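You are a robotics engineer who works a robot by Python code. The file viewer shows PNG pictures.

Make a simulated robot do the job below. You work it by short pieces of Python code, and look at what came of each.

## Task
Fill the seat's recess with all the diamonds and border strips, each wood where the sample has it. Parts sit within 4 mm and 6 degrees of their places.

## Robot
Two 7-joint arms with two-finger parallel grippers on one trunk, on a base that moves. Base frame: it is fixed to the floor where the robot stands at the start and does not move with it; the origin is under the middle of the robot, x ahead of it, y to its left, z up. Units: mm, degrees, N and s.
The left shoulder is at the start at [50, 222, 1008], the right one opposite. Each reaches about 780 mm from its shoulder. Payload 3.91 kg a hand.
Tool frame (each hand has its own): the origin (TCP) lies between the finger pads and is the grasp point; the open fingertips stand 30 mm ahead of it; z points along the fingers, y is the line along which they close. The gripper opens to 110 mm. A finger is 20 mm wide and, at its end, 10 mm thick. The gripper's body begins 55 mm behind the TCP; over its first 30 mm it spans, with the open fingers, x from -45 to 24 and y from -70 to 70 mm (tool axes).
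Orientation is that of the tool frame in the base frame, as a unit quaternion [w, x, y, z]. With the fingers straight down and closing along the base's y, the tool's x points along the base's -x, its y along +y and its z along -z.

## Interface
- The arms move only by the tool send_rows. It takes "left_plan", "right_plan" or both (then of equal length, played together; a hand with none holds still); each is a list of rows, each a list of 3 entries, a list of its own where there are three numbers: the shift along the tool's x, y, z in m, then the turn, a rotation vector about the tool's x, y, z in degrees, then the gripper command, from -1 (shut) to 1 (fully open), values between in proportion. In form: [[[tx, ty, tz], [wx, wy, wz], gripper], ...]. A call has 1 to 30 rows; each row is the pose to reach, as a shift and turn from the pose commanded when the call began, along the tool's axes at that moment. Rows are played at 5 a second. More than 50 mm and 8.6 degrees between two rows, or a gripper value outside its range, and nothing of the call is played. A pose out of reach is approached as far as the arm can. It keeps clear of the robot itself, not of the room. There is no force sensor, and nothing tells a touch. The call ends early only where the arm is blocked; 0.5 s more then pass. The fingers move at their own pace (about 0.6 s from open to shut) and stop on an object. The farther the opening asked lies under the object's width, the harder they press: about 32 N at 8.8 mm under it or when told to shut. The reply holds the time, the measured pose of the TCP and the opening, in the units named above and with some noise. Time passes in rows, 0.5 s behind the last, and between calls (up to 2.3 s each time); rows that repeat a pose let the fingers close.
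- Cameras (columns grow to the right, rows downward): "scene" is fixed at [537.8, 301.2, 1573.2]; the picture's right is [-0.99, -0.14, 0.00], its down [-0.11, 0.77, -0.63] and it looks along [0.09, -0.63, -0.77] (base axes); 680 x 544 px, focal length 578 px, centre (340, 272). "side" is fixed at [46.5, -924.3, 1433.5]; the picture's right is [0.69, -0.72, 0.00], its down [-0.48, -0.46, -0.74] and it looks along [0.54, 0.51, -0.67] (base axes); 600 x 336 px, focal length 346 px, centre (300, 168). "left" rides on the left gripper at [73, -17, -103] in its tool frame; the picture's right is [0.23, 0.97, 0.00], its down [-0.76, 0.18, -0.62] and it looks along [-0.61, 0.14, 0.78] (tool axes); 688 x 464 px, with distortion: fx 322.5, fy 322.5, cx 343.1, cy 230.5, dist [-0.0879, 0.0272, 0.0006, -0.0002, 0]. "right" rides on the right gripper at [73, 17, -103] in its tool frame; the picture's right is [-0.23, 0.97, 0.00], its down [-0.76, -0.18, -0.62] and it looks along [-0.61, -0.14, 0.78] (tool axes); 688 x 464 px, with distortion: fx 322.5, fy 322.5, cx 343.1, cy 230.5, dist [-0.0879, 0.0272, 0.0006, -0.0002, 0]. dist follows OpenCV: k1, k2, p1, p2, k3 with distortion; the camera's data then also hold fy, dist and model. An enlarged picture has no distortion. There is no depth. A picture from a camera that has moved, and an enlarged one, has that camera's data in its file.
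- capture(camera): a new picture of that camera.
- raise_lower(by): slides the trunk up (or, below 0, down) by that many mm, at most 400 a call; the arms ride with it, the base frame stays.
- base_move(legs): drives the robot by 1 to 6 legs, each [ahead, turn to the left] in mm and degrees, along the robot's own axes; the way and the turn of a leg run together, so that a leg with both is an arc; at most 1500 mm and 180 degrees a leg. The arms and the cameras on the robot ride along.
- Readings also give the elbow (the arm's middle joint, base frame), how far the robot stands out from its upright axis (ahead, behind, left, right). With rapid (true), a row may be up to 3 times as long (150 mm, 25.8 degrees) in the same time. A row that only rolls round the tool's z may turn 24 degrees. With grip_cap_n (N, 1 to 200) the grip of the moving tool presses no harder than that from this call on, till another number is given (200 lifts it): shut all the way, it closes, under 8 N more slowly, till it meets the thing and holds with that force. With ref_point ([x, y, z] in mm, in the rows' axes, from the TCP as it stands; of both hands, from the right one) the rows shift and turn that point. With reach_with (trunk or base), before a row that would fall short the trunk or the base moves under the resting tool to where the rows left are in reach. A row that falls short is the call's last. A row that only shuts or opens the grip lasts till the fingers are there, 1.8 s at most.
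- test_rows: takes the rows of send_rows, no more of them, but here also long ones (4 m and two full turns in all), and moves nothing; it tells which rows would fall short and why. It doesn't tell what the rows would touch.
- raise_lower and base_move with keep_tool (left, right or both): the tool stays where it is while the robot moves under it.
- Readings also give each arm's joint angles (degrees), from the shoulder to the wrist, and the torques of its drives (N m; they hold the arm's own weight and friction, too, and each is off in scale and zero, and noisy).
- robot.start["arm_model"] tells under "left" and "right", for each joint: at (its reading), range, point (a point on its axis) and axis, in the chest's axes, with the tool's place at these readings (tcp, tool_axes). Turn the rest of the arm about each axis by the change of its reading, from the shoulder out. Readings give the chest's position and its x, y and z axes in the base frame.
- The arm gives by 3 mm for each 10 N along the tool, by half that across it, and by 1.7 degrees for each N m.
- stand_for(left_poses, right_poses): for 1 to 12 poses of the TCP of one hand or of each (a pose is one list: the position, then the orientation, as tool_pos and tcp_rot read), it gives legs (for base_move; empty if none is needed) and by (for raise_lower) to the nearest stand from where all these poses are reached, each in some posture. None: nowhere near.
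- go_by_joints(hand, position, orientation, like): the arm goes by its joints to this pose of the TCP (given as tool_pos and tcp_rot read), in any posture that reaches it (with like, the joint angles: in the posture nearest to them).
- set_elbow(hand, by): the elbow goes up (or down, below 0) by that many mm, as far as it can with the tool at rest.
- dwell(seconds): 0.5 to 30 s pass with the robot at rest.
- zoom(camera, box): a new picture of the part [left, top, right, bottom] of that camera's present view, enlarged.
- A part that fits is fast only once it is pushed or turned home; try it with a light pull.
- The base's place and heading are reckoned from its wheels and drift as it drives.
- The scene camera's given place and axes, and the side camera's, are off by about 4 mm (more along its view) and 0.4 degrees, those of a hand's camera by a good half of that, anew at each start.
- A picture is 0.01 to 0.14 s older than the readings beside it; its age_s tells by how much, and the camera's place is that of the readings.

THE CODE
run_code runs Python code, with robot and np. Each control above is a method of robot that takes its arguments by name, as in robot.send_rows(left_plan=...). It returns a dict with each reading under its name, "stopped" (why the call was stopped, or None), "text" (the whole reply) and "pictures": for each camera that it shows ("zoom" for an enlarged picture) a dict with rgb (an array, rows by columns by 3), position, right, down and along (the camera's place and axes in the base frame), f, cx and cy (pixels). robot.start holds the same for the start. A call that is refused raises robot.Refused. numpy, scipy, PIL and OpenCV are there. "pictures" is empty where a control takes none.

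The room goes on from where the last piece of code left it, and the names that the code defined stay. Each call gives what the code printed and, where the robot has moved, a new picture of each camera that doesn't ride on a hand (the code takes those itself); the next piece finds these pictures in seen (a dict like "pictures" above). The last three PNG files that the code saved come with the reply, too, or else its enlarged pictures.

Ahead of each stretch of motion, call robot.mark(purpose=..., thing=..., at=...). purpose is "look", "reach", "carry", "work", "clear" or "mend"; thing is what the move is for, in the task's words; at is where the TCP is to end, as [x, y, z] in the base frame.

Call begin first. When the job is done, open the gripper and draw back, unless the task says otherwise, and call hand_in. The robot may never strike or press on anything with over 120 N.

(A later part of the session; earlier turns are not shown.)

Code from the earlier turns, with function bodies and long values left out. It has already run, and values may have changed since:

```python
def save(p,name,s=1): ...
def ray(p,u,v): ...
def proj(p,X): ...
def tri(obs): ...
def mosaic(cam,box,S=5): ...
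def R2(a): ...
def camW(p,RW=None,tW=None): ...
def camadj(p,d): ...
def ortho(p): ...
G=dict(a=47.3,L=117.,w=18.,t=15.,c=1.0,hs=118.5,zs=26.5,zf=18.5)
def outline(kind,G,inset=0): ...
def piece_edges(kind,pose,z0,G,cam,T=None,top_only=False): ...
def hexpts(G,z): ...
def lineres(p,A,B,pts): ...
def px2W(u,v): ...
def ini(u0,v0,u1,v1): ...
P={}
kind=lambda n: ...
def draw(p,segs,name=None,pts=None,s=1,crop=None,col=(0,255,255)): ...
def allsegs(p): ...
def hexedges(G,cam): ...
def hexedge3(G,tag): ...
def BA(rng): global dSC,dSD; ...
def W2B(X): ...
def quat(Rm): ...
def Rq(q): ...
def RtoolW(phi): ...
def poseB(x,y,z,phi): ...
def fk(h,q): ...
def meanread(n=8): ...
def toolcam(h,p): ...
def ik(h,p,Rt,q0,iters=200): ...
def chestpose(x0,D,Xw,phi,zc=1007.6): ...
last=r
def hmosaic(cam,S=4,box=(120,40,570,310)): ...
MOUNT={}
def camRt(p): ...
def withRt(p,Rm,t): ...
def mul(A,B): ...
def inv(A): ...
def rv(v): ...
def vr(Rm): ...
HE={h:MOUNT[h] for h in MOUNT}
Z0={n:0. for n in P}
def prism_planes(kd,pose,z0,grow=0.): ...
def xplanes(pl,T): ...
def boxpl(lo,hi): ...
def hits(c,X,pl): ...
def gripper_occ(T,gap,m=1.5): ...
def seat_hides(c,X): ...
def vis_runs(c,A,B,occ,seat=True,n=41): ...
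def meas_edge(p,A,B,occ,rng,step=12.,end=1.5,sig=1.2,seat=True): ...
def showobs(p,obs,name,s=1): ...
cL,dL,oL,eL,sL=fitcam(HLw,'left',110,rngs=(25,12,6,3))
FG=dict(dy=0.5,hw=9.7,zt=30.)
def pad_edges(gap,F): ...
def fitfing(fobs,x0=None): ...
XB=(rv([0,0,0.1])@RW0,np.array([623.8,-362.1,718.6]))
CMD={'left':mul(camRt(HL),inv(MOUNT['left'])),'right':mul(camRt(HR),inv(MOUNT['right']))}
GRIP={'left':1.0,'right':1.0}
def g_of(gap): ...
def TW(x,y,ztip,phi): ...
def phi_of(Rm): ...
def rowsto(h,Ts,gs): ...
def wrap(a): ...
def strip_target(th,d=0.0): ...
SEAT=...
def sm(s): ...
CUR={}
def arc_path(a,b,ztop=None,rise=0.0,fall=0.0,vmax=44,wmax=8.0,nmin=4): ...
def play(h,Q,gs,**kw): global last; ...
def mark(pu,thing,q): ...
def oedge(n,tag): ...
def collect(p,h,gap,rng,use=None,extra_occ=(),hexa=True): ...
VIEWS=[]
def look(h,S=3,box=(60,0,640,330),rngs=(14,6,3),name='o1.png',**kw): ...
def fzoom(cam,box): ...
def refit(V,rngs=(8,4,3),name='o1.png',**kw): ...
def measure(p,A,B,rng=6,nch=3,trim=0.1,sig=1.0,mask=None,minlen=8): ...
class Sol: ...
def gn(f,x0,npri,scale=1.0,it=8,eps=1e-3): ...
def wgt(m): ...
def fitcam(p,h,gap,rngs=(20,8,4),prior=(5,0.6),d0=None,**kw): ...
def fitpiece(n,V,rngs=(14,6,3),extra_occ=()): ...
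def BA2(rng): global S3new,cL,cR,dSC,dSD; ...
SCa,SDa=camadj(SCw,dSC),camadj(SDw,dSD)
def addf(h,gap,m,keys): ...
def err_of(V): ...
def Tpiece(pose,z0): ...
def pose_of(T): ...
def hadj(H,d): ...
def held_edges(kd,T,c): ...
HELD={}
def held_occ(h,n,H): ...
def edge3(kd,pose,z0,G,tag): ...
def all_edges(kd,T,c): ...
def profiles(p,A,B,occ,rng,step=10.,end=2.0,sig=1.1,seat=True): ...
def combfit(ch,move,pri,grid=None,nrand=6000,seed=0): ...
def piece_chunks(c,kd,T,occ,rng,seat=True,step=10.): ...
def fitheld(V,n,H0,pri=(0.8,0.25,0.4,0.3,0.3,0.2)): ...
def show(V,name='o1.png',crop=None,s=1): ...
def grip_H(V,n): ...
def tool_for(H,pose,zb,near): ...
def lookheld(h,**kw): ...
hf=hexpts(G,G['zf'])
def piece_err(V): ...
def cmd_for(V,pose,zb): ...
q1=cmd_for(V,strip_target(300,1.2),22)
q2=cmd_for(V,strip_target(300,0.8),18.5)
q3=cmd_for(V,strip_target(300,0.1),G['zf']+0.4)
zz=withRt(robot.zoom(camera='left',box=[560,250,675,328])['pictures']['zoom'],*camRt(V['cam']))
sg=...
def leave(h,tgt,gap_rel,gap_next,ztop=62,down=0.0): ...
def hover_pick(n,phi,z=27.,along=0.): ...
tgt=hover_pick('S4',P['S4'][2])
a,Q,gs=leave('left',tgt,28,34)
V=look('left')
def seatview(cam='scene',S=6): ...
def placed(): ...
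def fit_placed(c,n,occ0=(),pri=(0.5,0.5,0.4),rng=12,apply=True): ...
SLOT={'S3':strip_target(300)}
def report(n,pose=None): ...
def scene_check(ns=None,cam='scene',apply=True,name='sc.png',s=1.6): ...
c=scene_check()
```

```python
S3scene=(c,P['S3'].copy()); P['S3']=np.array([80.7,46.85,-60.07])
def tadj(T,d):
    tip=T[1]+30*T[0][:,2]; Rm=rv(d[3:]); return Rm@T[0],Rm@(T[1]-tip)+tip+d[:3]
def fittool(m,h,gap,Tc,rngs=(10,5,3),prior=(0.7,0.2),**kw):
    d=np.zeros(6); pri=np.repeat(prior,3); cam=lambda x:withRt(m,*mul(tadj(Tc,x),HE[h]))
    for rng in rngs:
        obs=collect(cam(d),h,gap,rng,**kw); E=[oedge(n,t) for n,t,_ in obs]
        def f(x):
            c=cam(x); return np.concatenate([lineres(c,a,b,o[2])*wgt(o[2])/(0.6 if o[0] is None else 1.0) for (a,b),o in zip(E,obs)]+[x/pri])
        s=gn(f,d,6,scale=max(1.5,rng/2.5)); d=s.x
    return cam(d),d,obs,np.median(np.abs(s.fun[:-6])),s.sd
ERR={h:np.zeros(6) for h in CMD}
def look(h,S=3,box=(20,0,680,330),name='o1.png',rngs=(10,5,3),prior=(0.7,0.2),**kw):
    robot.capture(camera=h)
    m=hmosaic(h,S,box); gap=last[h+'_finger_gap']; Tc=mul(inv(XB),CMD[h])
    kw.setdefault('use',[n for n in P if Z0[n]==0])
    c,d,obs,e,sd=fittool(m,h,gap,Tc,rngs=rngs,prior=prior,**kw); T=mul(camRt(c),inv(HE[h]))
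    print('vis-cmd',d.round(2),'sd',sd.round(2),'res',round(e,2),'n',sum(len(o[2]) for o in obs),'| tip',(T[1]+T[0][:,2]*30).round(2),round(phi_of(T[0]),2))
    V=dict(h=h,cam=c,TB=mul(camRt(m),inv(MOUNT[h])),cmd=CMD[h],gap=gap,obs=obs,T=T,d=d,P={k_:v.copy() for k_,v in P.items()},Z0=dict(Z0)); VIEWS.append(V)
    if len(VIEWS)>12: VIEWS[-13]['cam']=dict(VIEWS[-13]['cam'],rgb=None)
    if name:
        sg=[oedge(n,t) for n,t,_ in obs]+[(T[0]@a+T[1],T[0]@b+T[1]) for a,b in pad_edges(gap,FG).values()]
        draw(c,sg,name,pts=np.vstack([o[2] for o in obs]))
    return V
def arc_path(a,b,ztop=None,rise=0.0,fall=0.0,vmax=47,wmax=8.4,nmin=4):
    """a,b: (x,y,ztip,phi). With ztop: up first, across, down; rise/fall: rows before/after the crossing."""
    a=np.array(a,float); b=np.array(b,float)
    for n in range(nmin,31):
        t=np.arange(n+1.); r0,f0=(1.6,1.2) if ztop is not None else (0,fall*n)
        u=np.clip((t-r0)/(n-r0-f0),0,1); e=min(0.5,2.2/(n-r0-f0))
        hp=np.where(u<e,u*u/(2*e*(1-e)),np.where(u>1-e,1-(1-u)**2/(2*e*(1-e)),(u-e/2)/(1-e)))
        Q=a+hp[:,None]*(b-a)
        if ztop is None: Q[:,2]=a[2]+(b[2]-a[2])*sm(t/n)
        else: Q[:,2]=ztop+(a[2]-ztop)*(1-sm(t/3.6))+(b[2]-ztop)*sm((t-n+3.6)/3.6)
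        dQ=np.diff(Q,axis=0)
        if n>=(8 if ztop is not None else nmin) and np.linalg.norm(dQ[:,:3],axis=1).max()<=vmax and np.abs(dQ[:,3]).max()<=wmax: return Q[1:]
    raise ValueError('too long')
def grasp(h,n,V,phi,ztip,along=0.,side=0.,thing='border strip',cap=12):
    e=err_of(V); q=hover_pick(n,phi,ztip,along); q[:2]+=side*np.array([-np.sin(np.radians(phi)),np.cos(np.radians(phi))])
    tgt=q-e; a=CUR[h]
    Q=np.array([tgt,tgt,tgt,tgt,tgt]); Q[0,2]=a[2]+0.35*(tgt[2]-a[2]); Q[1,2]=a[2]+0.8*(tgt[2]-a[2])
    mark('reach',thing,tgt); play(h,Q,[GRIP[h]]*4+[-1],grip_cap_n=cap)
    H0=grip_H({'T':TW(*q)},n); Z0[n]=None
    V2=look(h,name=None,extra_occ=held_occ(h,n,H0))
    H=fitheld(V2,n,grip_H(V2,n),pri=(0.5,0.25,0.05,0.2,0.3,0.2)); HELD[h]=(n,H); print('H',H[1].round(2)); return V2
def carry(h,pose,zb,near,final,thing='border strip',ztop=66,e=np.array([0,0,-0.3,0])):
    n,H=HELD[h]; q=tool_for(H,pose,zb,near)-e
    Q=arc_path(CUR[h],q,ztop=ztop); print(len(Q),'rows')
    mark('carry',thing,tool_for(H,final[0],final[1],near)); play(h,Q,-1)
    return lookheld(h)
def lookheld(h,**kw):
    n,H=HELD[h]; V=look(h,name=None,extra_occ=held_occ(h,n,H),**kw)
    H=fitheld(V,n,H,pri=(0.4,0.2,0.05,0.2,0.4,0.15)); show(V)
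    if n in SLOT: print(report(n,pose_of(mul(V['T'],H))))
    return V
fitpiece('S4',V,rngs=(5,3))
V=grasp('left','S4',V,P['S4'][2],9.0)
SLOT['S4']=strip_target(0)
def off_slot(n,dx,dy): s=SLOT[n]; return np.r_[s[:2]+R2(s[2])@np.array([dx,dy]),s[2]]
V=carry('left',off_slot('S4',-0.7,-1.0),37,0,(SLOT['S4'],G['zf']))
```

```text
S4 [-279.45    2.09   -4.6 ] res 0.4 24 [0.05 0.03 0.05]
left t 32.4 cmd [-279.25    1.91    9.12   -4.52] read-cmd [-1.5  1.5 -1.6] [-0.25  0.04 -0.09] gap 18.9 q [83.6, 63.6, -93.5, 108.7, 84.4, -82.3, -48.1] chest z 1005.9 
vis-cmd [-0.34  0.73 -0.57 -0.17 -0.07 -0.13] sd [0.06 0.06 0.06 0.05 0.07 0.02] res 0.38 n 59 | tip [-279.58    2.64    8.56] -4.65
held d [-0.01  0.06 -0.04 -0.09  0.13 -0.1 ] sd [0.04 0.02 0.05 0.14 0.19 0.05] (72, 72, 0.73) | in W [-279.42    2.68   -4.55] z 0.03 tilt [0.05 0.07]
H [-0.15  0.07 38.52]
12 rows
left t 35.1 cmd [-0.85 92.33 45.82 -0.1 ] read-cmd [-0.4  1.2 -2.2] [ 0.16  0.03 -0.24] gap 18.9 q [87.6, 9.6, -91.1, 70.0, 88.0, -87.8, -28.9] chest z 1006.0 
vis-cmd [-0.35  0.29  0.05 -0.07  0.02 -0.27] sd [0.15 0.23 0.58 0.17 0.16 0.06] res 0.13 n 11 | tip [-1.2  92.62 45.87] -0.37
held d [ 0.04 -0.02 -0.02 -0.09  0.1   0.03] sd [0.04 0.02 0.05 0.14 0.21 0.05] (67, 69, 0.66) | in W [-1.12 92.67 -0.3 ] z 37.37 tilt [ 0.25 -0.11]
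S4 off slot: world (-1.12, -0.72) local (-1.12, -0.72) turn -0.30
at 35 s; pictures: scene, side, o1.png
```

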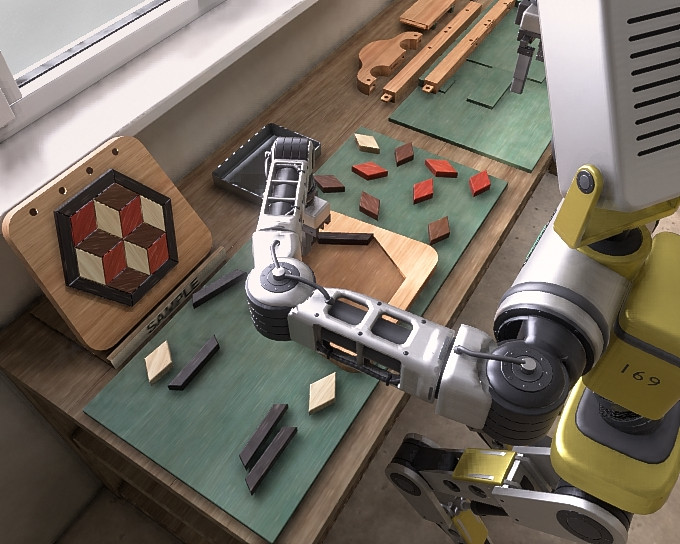

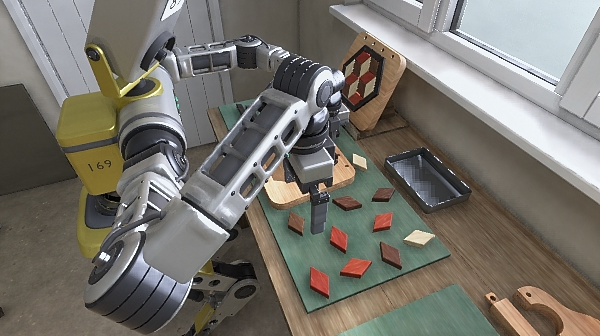

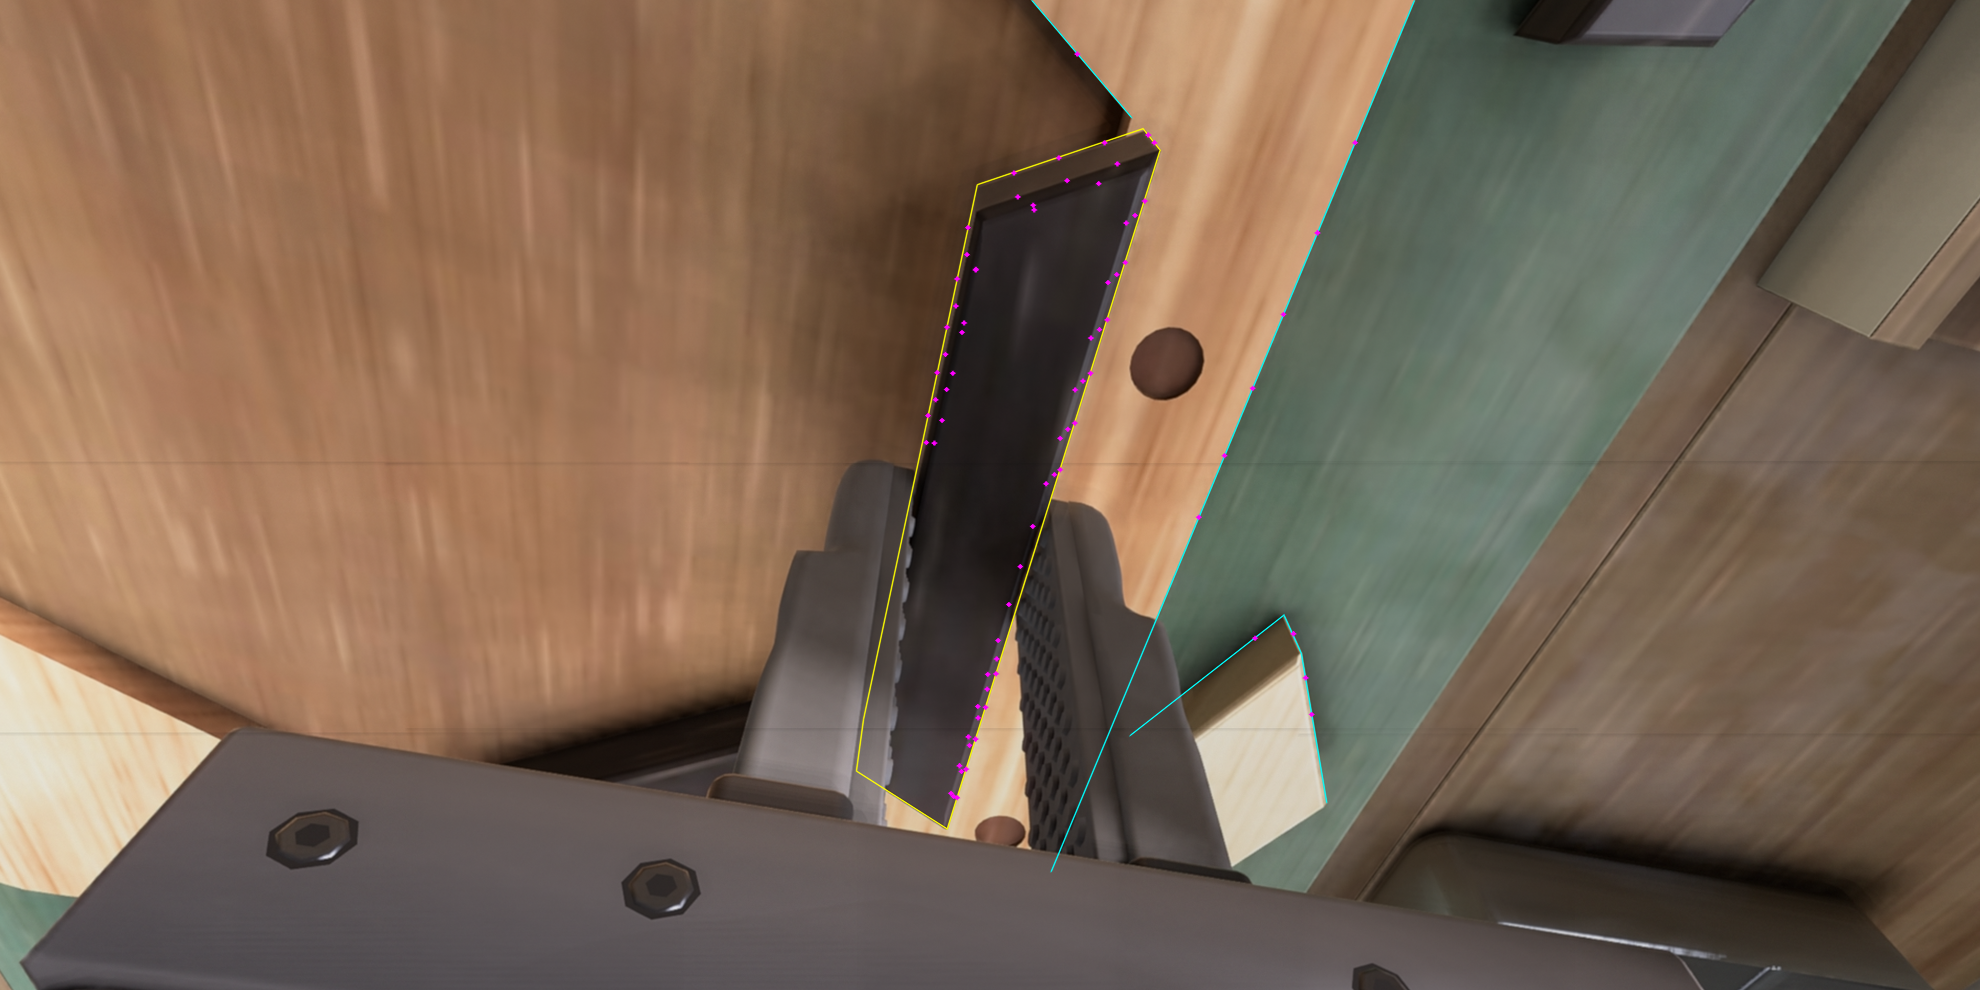

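```python
HOLES=[np.array([x,119.8,5.8]) for x in(-83.6,-27.9,27.9,83.6)]
def hole_seg(hh,j,z=None):
    a=np.radians(45*j); u=np.array([np.cos(a),np.sin(a)]); v=np.array([-u[1],u[0]]); c0=hh[:2]+hh[2]*u; z=G['zs']
    return np.r_[c0-1.3*v,z],np.r_[c0+1.3*v,z]
for i in range(4):
    for rng in (6,3):
        ob=[]
        for c in (SCa,SDa,cL):
            for j in range(8):
                m=np.array(measure(c,*hole_seg(HOLES[i],j),rng=rng,nch=1,trim=0,minlen=2))
                if len(m): ob.append((c,j,m))
        s=gn(lambda x:np.concatenate([lineres(c,*hole_seg(x,j),m)/0.3 for c,j,m in ob]),HOLES[i],0,3); HOLES[i]=s.x
    print(HOLES[i].round(2),len(ob),np.median(np.abs(s.fun)).round(2))
_oedge1=oedge
def oedge(n,tag):
    if n is None and tag[0]=='h': return hole_seg(HOLES[tag[1]],tag[2])
    return _oedge1(n,tag)
def body_planes(h):
    if h=='left': x0=20; poly=[(0,975),(226,724),(1795,944),(1835,990)]
    else: x0=60; poly=[(55,990),(100,946),(1592,708),(1748,880)]
    c=withRt(dict(f=967.5,cx=(343.1-x0)*3,cy=230.5*3),*HE[h]); rs=[ray(c,u,v) for u,v in poly]; mid=ray(c,900,990); N=[]
    for a,b in zip(rs[:-1],rs[1:]):
        nn=np.cross(a,b); nn/=np.linalg.norm(nn); N.append(nn if nn@mid<0 else -nn)
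    N=np.array(N+[[0,0,-1.]]); Dd=N@c['position']; Dd[-1]-=30
    return N,Dd
BODY={h:body_planes(h) for h in('left','right')}; HAND=['left']
def gripper_occ(T,gap,m=1.5):
    out=[]
    for s in(-1,1):
        for (z0,z1,th,xw) in((8,30.3,10.5,10),(-60,9,14.5,10.5),(-60,-38,22,14)):
            y=sorted([s*(gap/2-m),s*(gap/2+th+m)])
            out.append(xplanes(boxpl([-xw-m,y[0],z0],[xw+m,y[1],z1+m]),T))
    out.append(xplanes(BODY[HAND[0]],T))
    return out
def clipseg(p,A,B):
    """part of the segment in front of the camera"""
    da,db=[(X-p['position'])@p['along']-20 for X in(A,B)]
    if da<0 and db<0: return None
    if da<0: A=A+(B-A)*da/(da-db)
    elif db<0: B=B+(A-B)*db/(db-da)
    return A,B
def lineres(p,A,B,pts):
    nn=np.cross(A-p['position'],B-p['position']); l=np.array([nn@p['right'],nn@p['down'],nn@p['along']])
    return (l[0]*(pts[:,0]-p['cx'])+l[1]*(pts[:,1]-p['cy'])+l[2]*p['f'])/np.hypot(l[0],l[1])
_draw0=draw
def draw(p,segs,*a,**kw): return _draw0(p,[s for s in (clipseg(p,A,B) for A,B in segs) if s],*a,**kw)
def collect(p,h,gap,rng,use=None,extra_occ=(),hexa=True,step=9.):
    if h in BODY: HAND[0]=h
    T=mul(camRt(p),inv(HE[h])); gocc=gripper_occ(T,gap)+list(extra_occ)
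    pls={n:prism_planes(kind(n),P[n],Z0[n],0.7) for n in P if Z0[n] is not None}; obs=[]
    for n in (pls if use is None else use):
        X=np.r_[P[n][:2],Z0[n]]; q=proj(p,X)
        if (X-p['position'])@p['along']<20 or q[0]<-900 or q[1]<-900 or q[0]>p['rgb'].shape[1]+900 or q[1]>p['rgb'].shape[0]+900: continue
        occ=gocc+[pls[m] for m in pls if m!=n and np.linalg.norm(P[m][:2]-P[n][:2])<160]
        for tag,a,b in piece_edges(kind(n),P[n],Z0[n],G,p):
            m=meas_edge(p,a,b,occ,rng,step=step)
            if len(m): obs.append((n,tag,m))
    if hexa:
        occ=gocc+list(pls.values())
        for tag in [('H',i) for i in range(6)]+[('O',k_) for k_ in SEAT]:
            m=meas_edge(p,*oedge(None,tag),occ,rng,step=step,end=1.0)
            if len(m): obs.append((None,tag,m))
        for i in range(4):
            for j in range(8):
                a,b=hole_seg(HOLES[i],j); X=np.array([a,b])
                if any(hits(p['position'],X,pl).any() for pl in occ): continue
                m=np.array(measure(p,a,b,rng=rng,nch=1,trim=0,minlen=3))
                if len(m): obs.append((None,('h',i,j),m))
    return obs
def relook(V,**kw):
    h=V['h']; Tc=mul(inv(XB),V['cmd']); kw.setdefault('use',[n for n in P if Z0[n]==0])
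    if h in HELD: kw.setdefault('extra_occ',held_occ(h,*HELD[h]))
    c,d,obs,e,sd=fittool(V['cam'],h,V['gap'],Tc,**kw); T=mul(camRt(c),inv(HE[h])); V.update(cam=c,obs=obs,T=T,d=d)
    print('vis-cmd',d.round(2),'sd',sd.round(2),'res',round(e,2),'n',sum(len(o[2]) for o in obs))
relook(V); print(report('S4',pose_of(mul(V['T'],V['H'])))); show(V)
# first strip as the hand camera sees it
c=V['cam']; occ=gripper_occ(V['T'],V['gap'])+held_occ('left',*HELD['left'])
for t,w,a,b in all_edges('S',Tpiece(P['S3'],Z0['S3']),c):
    if t[1]==2 and t[0] in 'bst':
        a,b=edge3('S',P['S3'],Z0['S3'],G,t); m=meas_edge(c,a,b,occ,4)
        if len(m): print(t,lineres(c,a,b,m).round(1),m[:,2].round(1),'per mm up',(lineres(c,a+[0,0,1],b+[0,0,1],m)-lineres(c,a,b,m)).mean().round(1))
zz=withRt(robot.zoom(camera='left',box=[170,205,285,283])['pictures']['zoom'],*camRt(V['cam']))
save(np.hstack([zz['rgb'],draw(zz,[edge3('S',P['S3'],Z0['S3'],G,(t,2)) for t in 'bst'])]),'z1.png',1.3)
```

```text
[-83.75 119.79   5.77] 24 0.25
[-27.89 119.77   5.78] 24 0.23
[ 28.   119.77   5.77] 24 0.24
[ 83.86 119.72   5.78] 24 0.3
vis-cmd [-0.2   0.49 -1.    0.22  0.08 -0.27] sd [0.08 0.1  0.17 0.06 0.08 0.04] res 0.28 n 33
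S4 off slot: world (-0.97, -0.48) local (-0.97, -0.48) turn -0.30
('b', 2) [ 2.2 -2.8] [3.  4.1] per mm up 2.5
at 35 s; pictures: o1.png, z1.png
```

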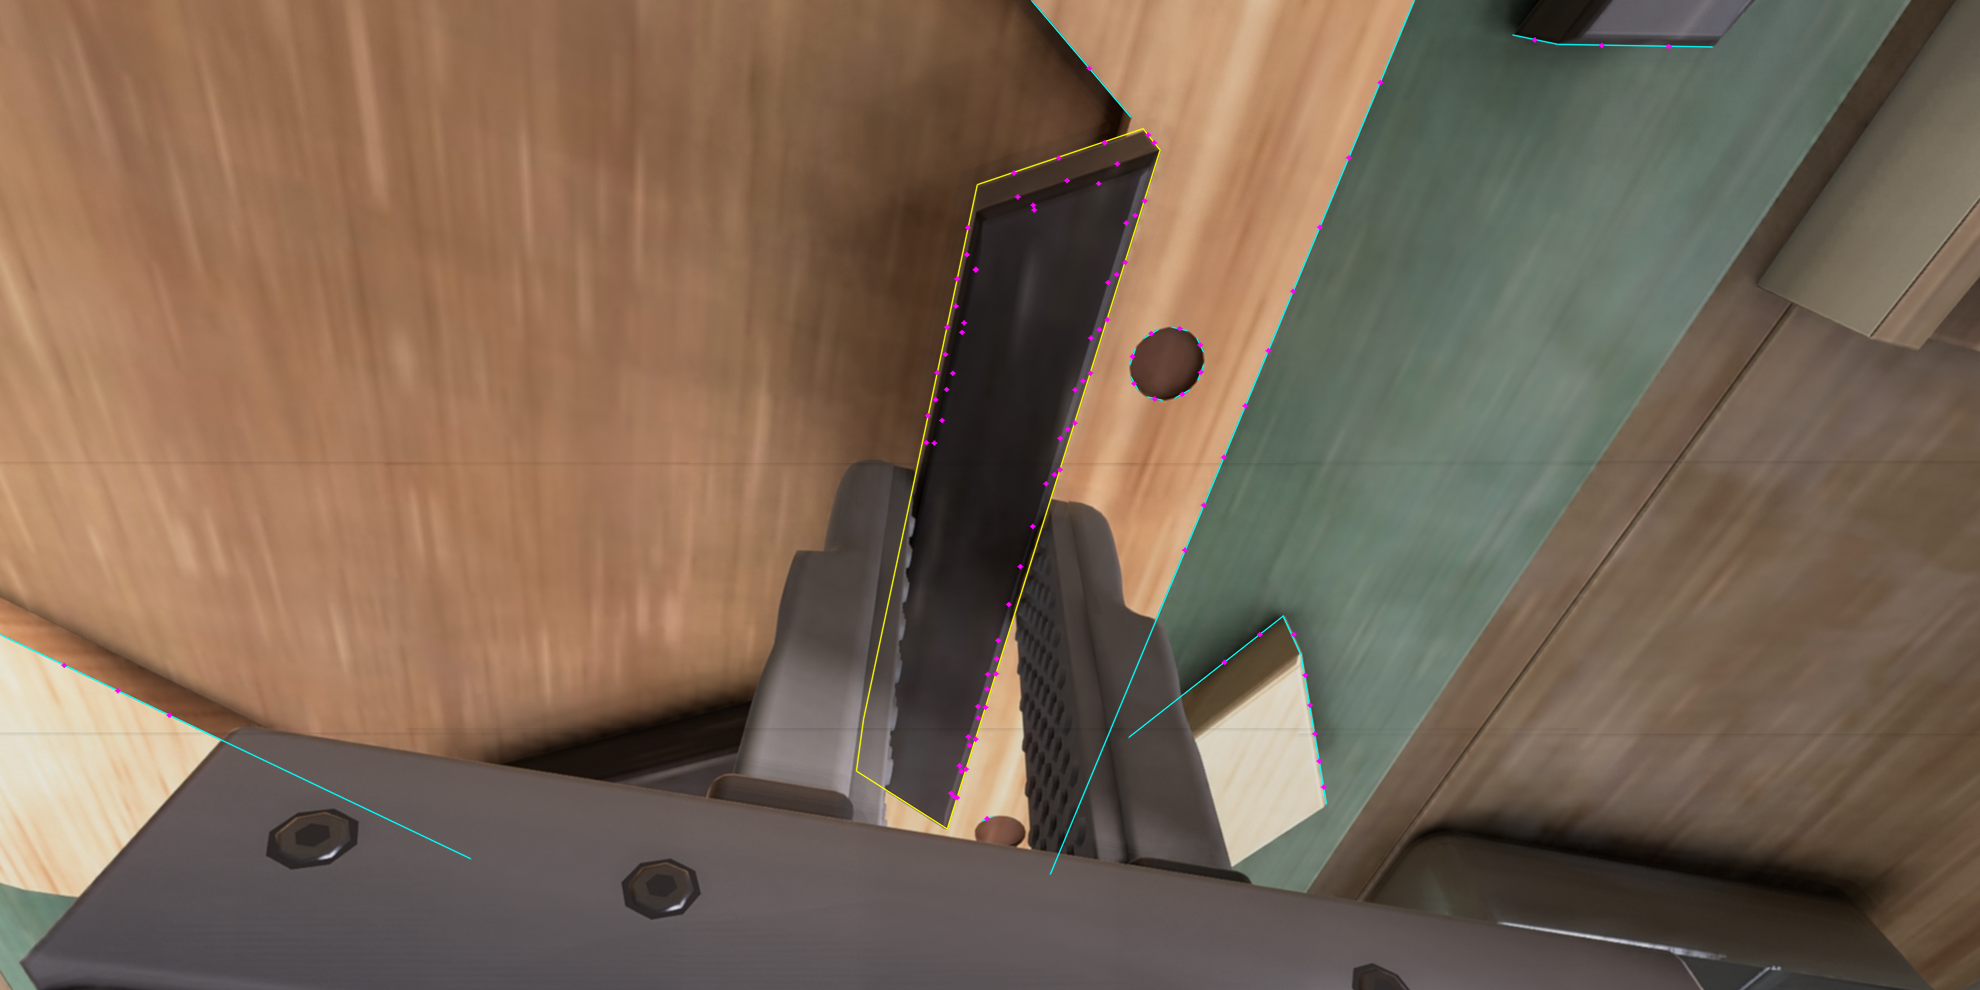

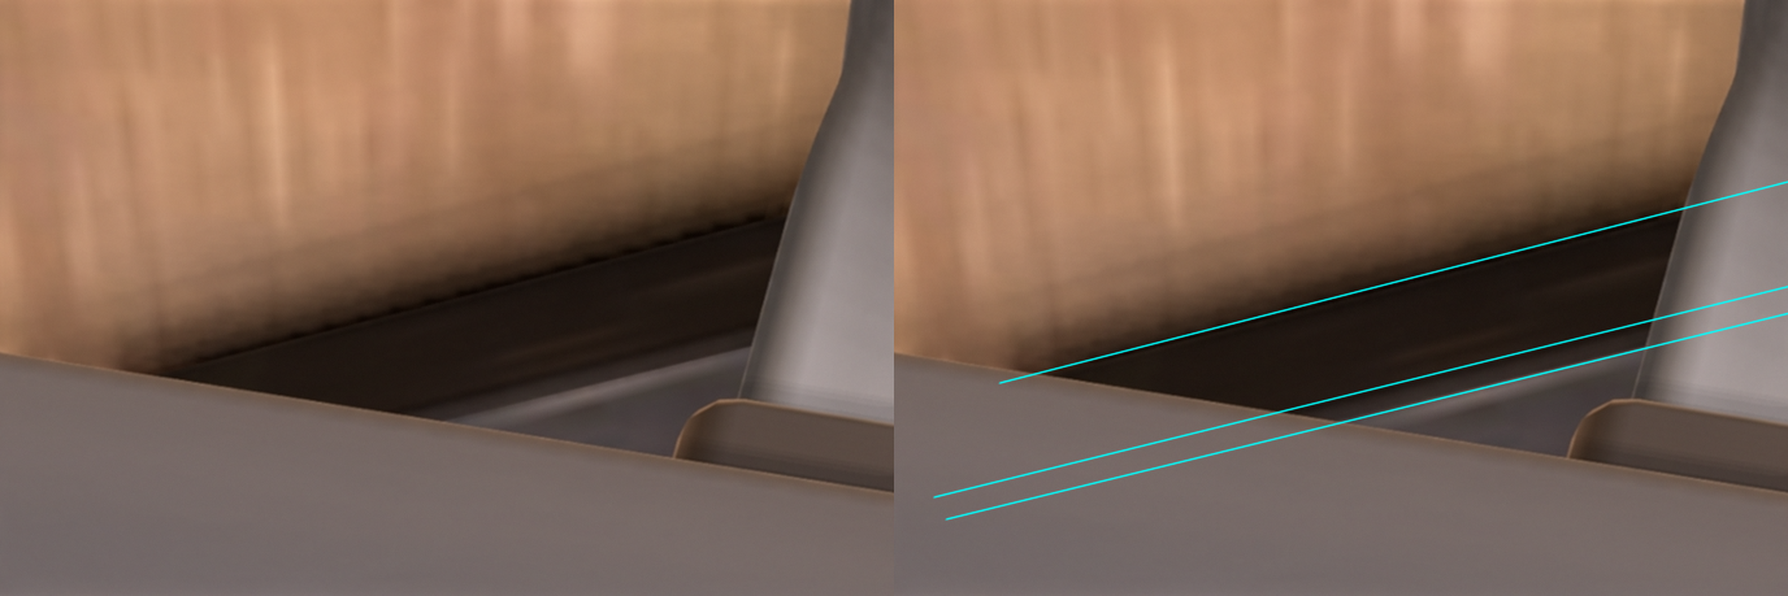

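```python
z=fzoom('side',[300,150,360,190])
e1=[edge3('S',P['S3'],Z0['S3'],G,(t,i)) for t in 's' for i in range(4)]
save(np.vstack([z['rgb'],draw(z,e1)]),'z1.png',2)
z2=fzoom('scene',[305,222,385,262])
e2=[edge3('S',P['S3'],Z0['S3']+1.0,G,(t,i)) for t in 'sb' for i in range(4)]
save(np.vstack([z2['rgb'][100:400],draw(z2,e2)[100:400]]),'z2.png',2.2)
```

```text
at 35 s; pictures: z1.png, z2.png
```

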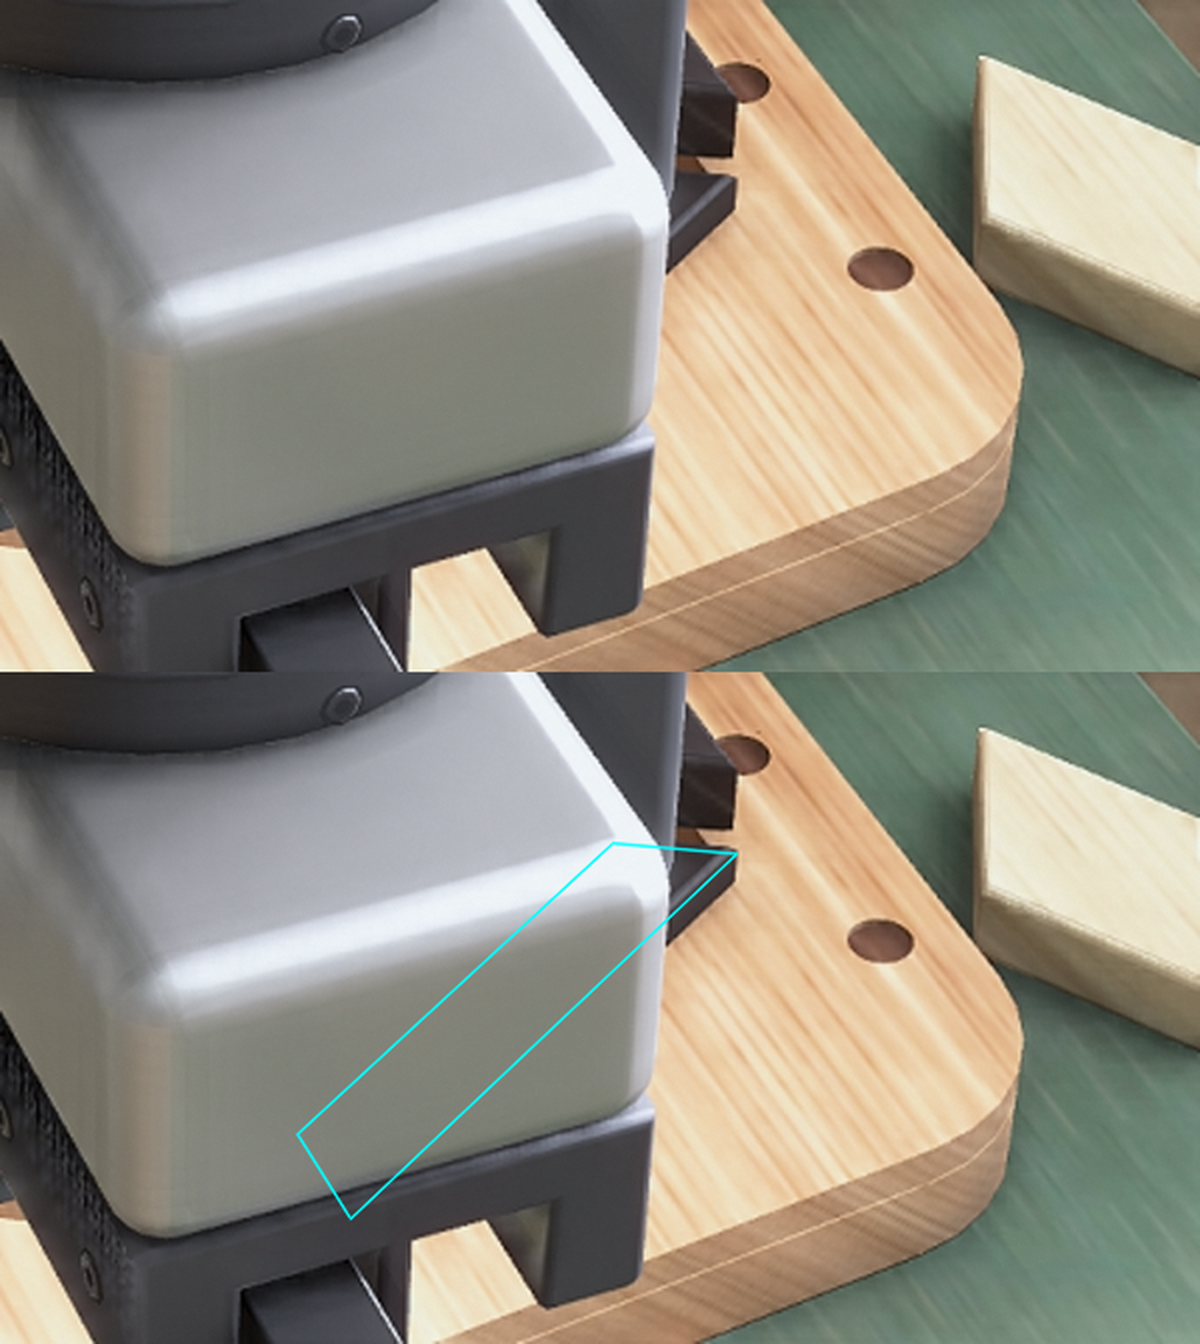

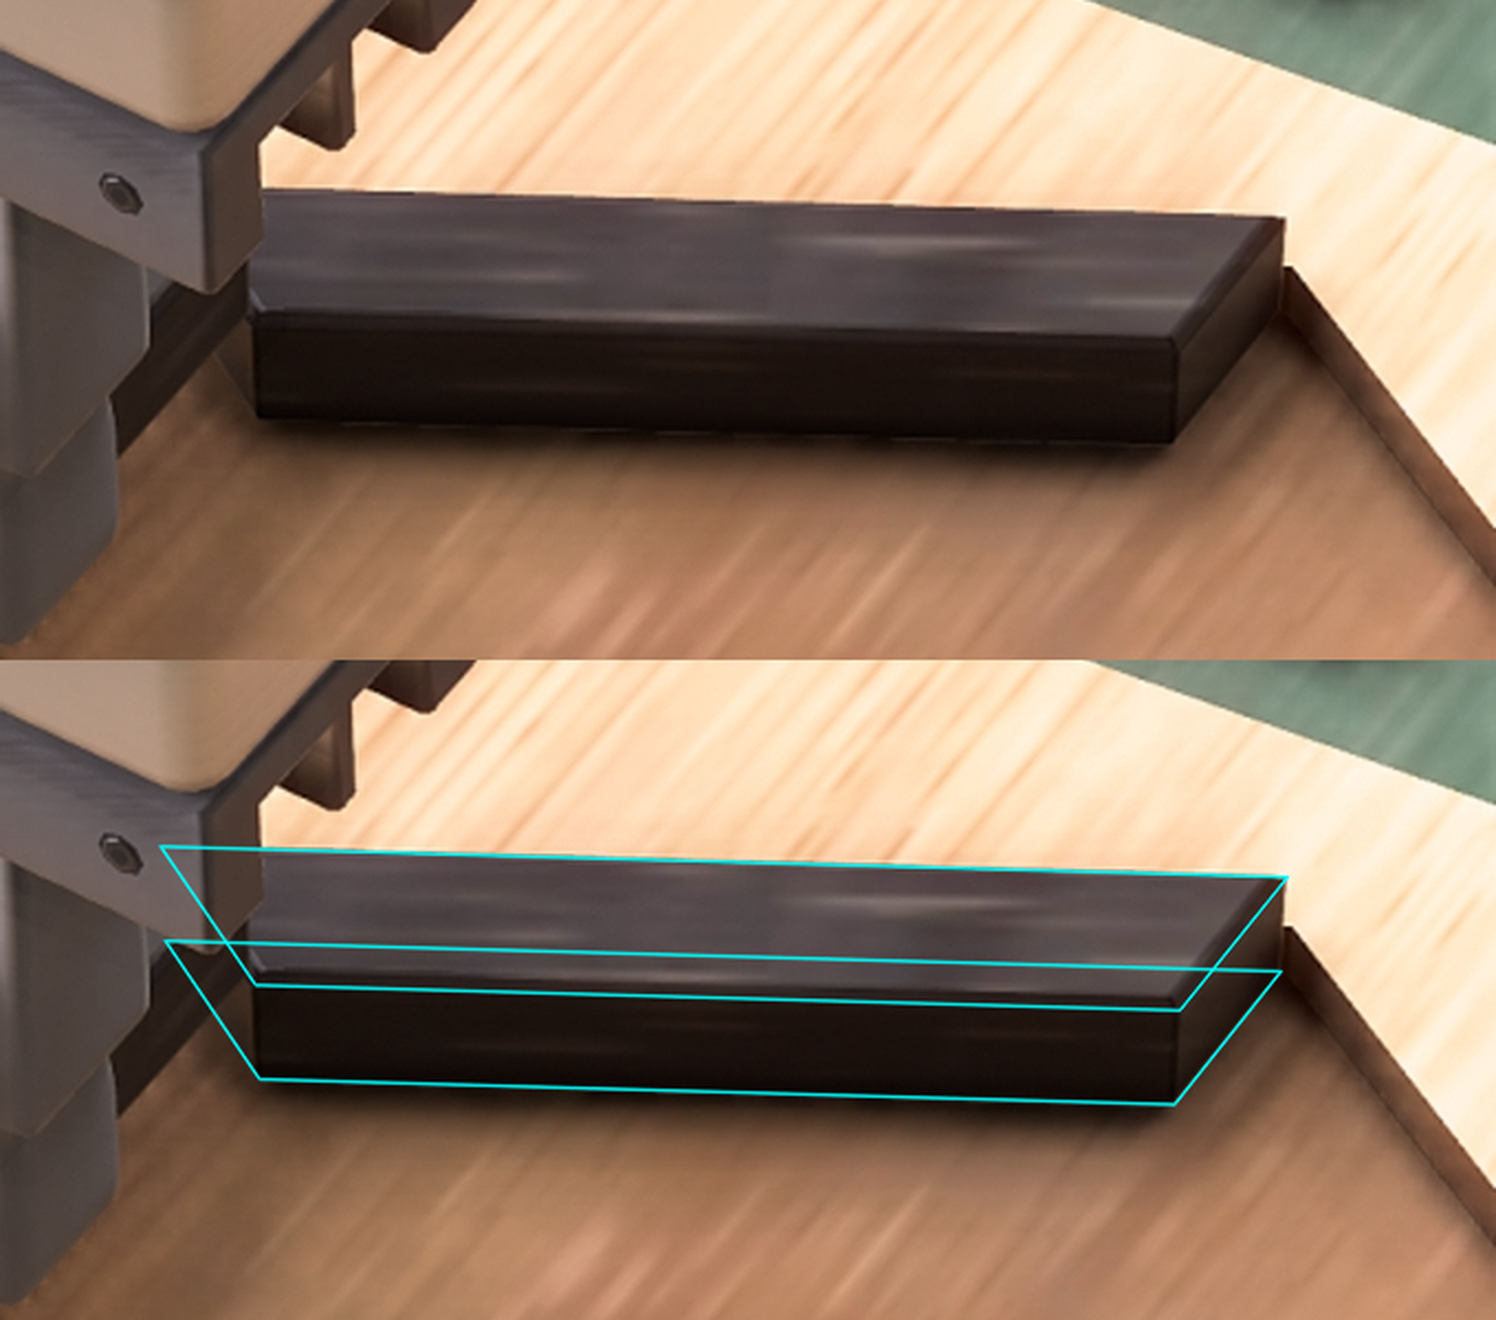

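```python
ZR=17.9; Z0['S3']=ZR
o=fit_placed(S3scene[0],'S3'); print(report('S3'),o[3])
def setdown(h,V,p_in,p_fin,zfin,zin=None):
    n=V['n']; z_now=mul(V['T'],V['H'])[1][2]
    q0=cmd_for(V,p_in,z_now-1.0); q1=cmd_for(V,p_in,(z_now+zfin)/2); q2=cmd_for(V,p_in,zfin+2.0); q3=cmd_for(V,(p_in+p_fin)/2,zfin+0.6); q4=cmd_for(V,p_fin,zfin)
    HELD[h]=(n,V['H']); play(h,[q0,q1,q2,q3,q4],-1)
    return lookheld(h)
V=setdown('left',V,off_slot('S4',-0.5,-0.8),off_slot('S4',-0.1,-0.1),ZR+0.3)
```

```text
S3 off slot: world (-0.19, 0.35) local (-0.39, 0.01) turn -0.09 (74, 76, 0.33)
left t 36.7 cmd [1.000e-02 9.274e+01 2.770e+01 2.000e-01] read-cmd [-1.   2.  -2.4] [-0.22 -0.13  0.03] gap 18.9 q [85.7, 9.3, -91.5, 68.9, 87.0, -86.4, -29.1] chest z 1006.0 
vis-cmd [-0.38  0.36 -0.55 -0.19 -0.16 -0.08] sd [0.06 0.09 0.15 0.07 0.08 0.04] res 0.31 n 31 | tip [-0.37 93.1  27.15] 0.12
held d [ 0.04 -0.03 -0.04 -0.03 -0.    0.03] sd [0.04 0.02 0.05 0.14 0.14 0.04] (67, 71, 0.54) | in W [-0.3  93.11  0.16] z 18.69 tilt [ 0.06 -0.02]
S4 off slot: world (-0.30, -0.29) local (-0.30, -0.29) turn 0.16
at 37 s; pictures: scene, side, o1.png
```

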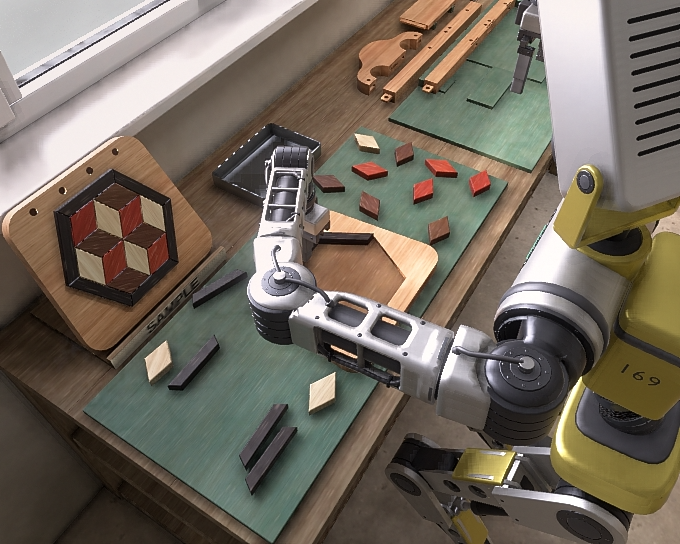

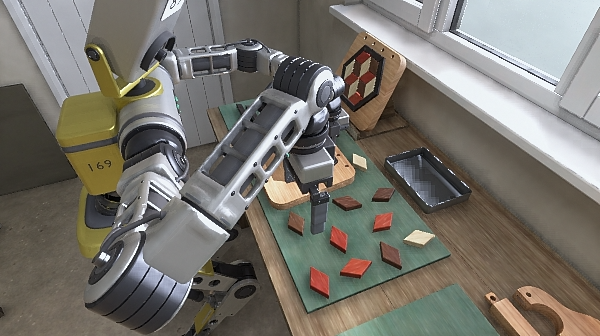

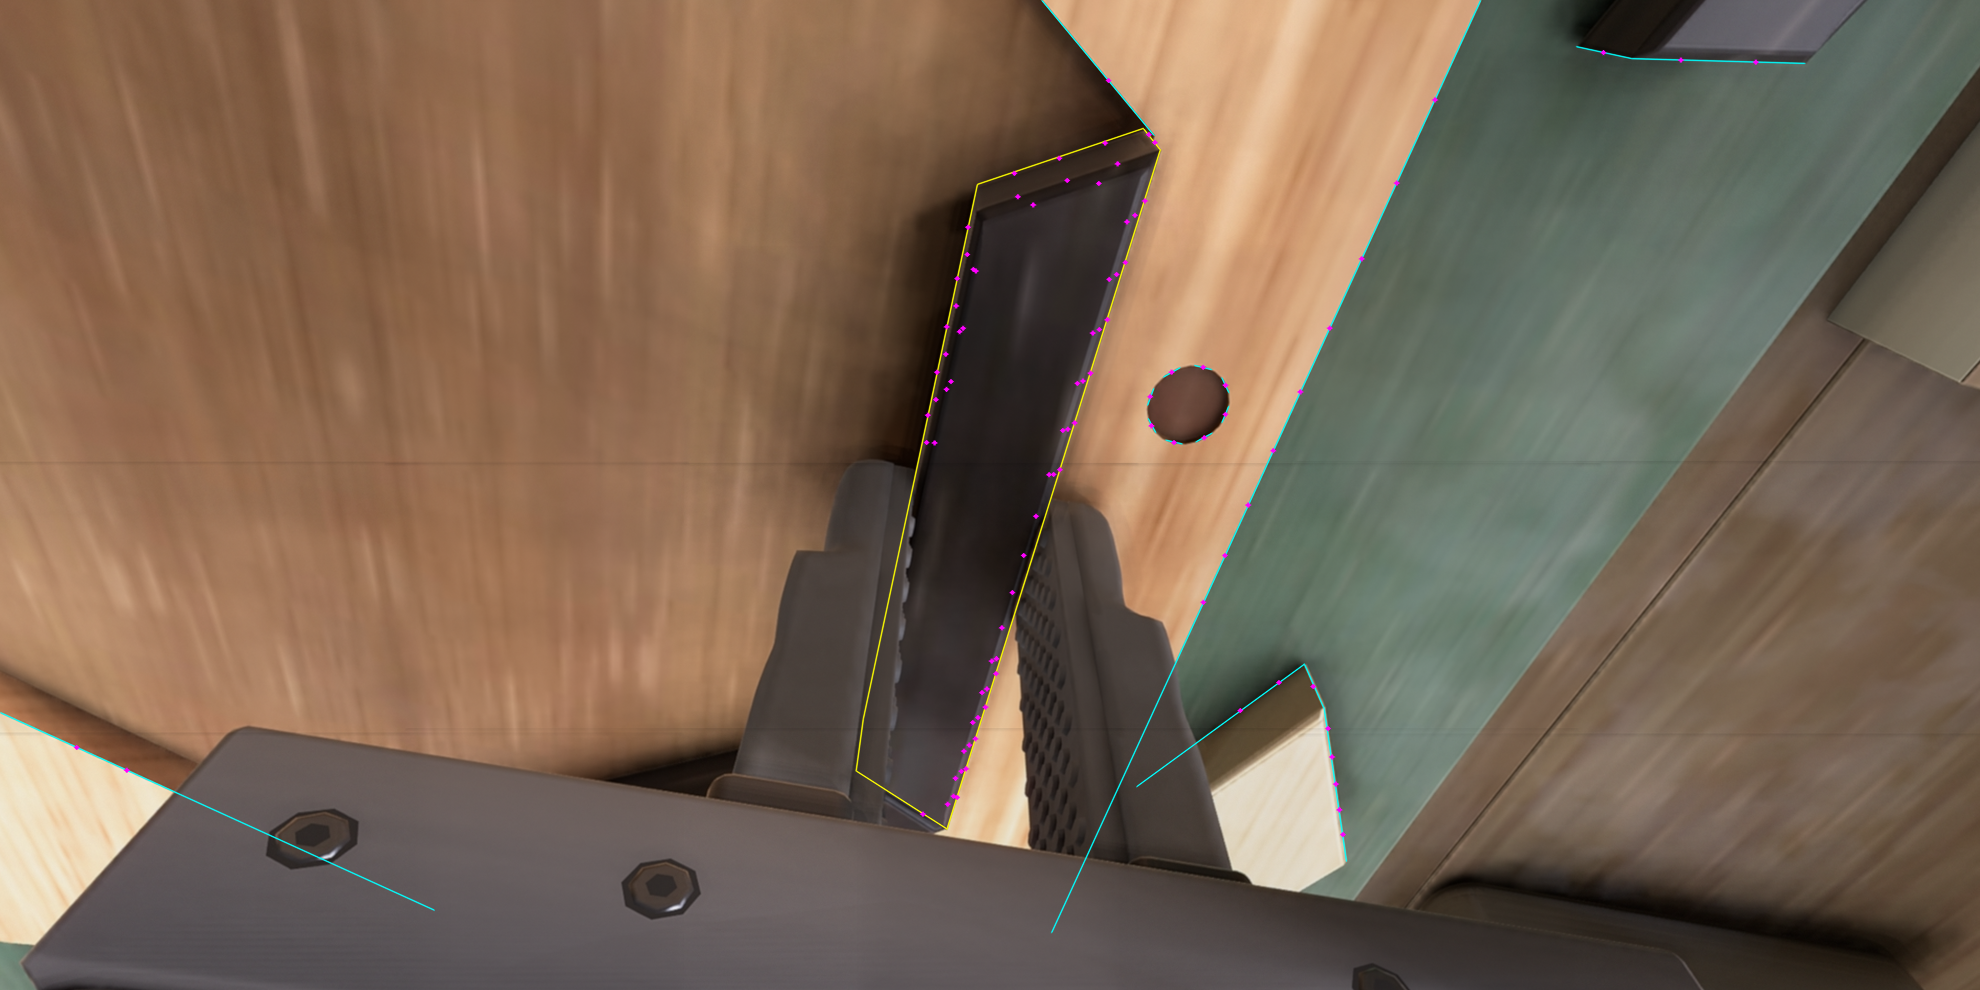

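```python
def release(h,V,p_fin,zfin,gap_rel,thing='border strip',gain=0.8):
    n=V['n']; q=cmd_for(V,p_fin,zfin); q=CUR[h]+gain*(q-CUR[h])
    now=pose_of(mul(V['T'],V['H'])); dp=p_fin-now; dp[2]=wrap(dp[2])
    mark('clear',thing,q); play(h,[q,q,q],[-1,-1,g_of(gap_rel)])
    P[n]=now+gain*dp; Z0[n]=ZR; HELD.pop(h)
def goto_pick(h,n,phi,gap_next,thing='border strip',along=0.,z=27.,ztop=60,side=0.):
    tgt=hover_pick(n,phi,z,along); tgt[:2]+=side*np.array([-np.sin(np.radians(phi)),np.cos(np.radians(phi))])
    Q=arc_path(CUR[h],tgt,ztop=ztop); n_=len(Q)
    gs=np.interp(np.arange(n_),[max(2,n_*0.3),n_*0.75],[GRIP[h],g_of(gap_next)])
    mark('reach',thing,np.r_[tgt[:2],9,tgt[3]]); play(h,Q,gs)
    V=look(h); old=P[n].copy(); fitpiece(n,V,rngs=(8,4,3)); print('moved by',(P[n]-old).round(2)); return V
release('left',V,off_slot('S4',-0.1,-0.05),ZR,28)
V=goto_pick('left','S2',P['S2'][2],34)
c=scene_check()
```

```text
left t 37.6 cmd [1.900e-01 9.290e+01 2.707e+01 7.000e-02] read-cmd [-1.3  1.2 -1.4] [0.22 0.13 0.17] gap 27.9 q [85.7, 9.3, -91.7, 69.2, 86.6, -86.3, -28.7] chest z 1006.0 
left t 40.1 cmd [-2.7942e+02  1.1374e+02  2.7000e+01  2.1000e-01] read-cmd [-1.2 -0.2 -0.4] [ 0.07 -0.32  0.02] gap 33.1 q [85.7, 46.7, -91.0, 78.3, 88.1, -85.3, -57.2] chest z 1005.6 
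vis-cmd [ 1.22 -0.29  0.65 -0.45 -0.09 -0.14] sd [0.09 0.06 0.11 0.09 0.15 0.06] res 0.84 n 52 | tip [-278.2   113.46   27.65] 0.08
S2 [-279.04  114.02    0.66] res 1.27 22 [0.07 0.03 0.06]
moved by [0.38 0.27 0.45]
seat edges px [('back', -0.1), ('front', -0.3), ('L', -0.0), ('R', -0.1), (2, 0.1), (3, -0.1), (4, 0.0), (5, 0.2)]
S3 off slot: world (0.03, 0.18) local (-0.14, 0.12) turn -0.00 | d [ 0.22 -0.17  0.09] (71, 73, 0.33)
S4 off slot: world (0.24, -0.20) local (0.24, -0.20) turn -0.10 | d [ 0.38 -0.1  -0.13] (73, 74, 0.42)
at 40 s; pictures: scene, side, o1.png, sc.png
```

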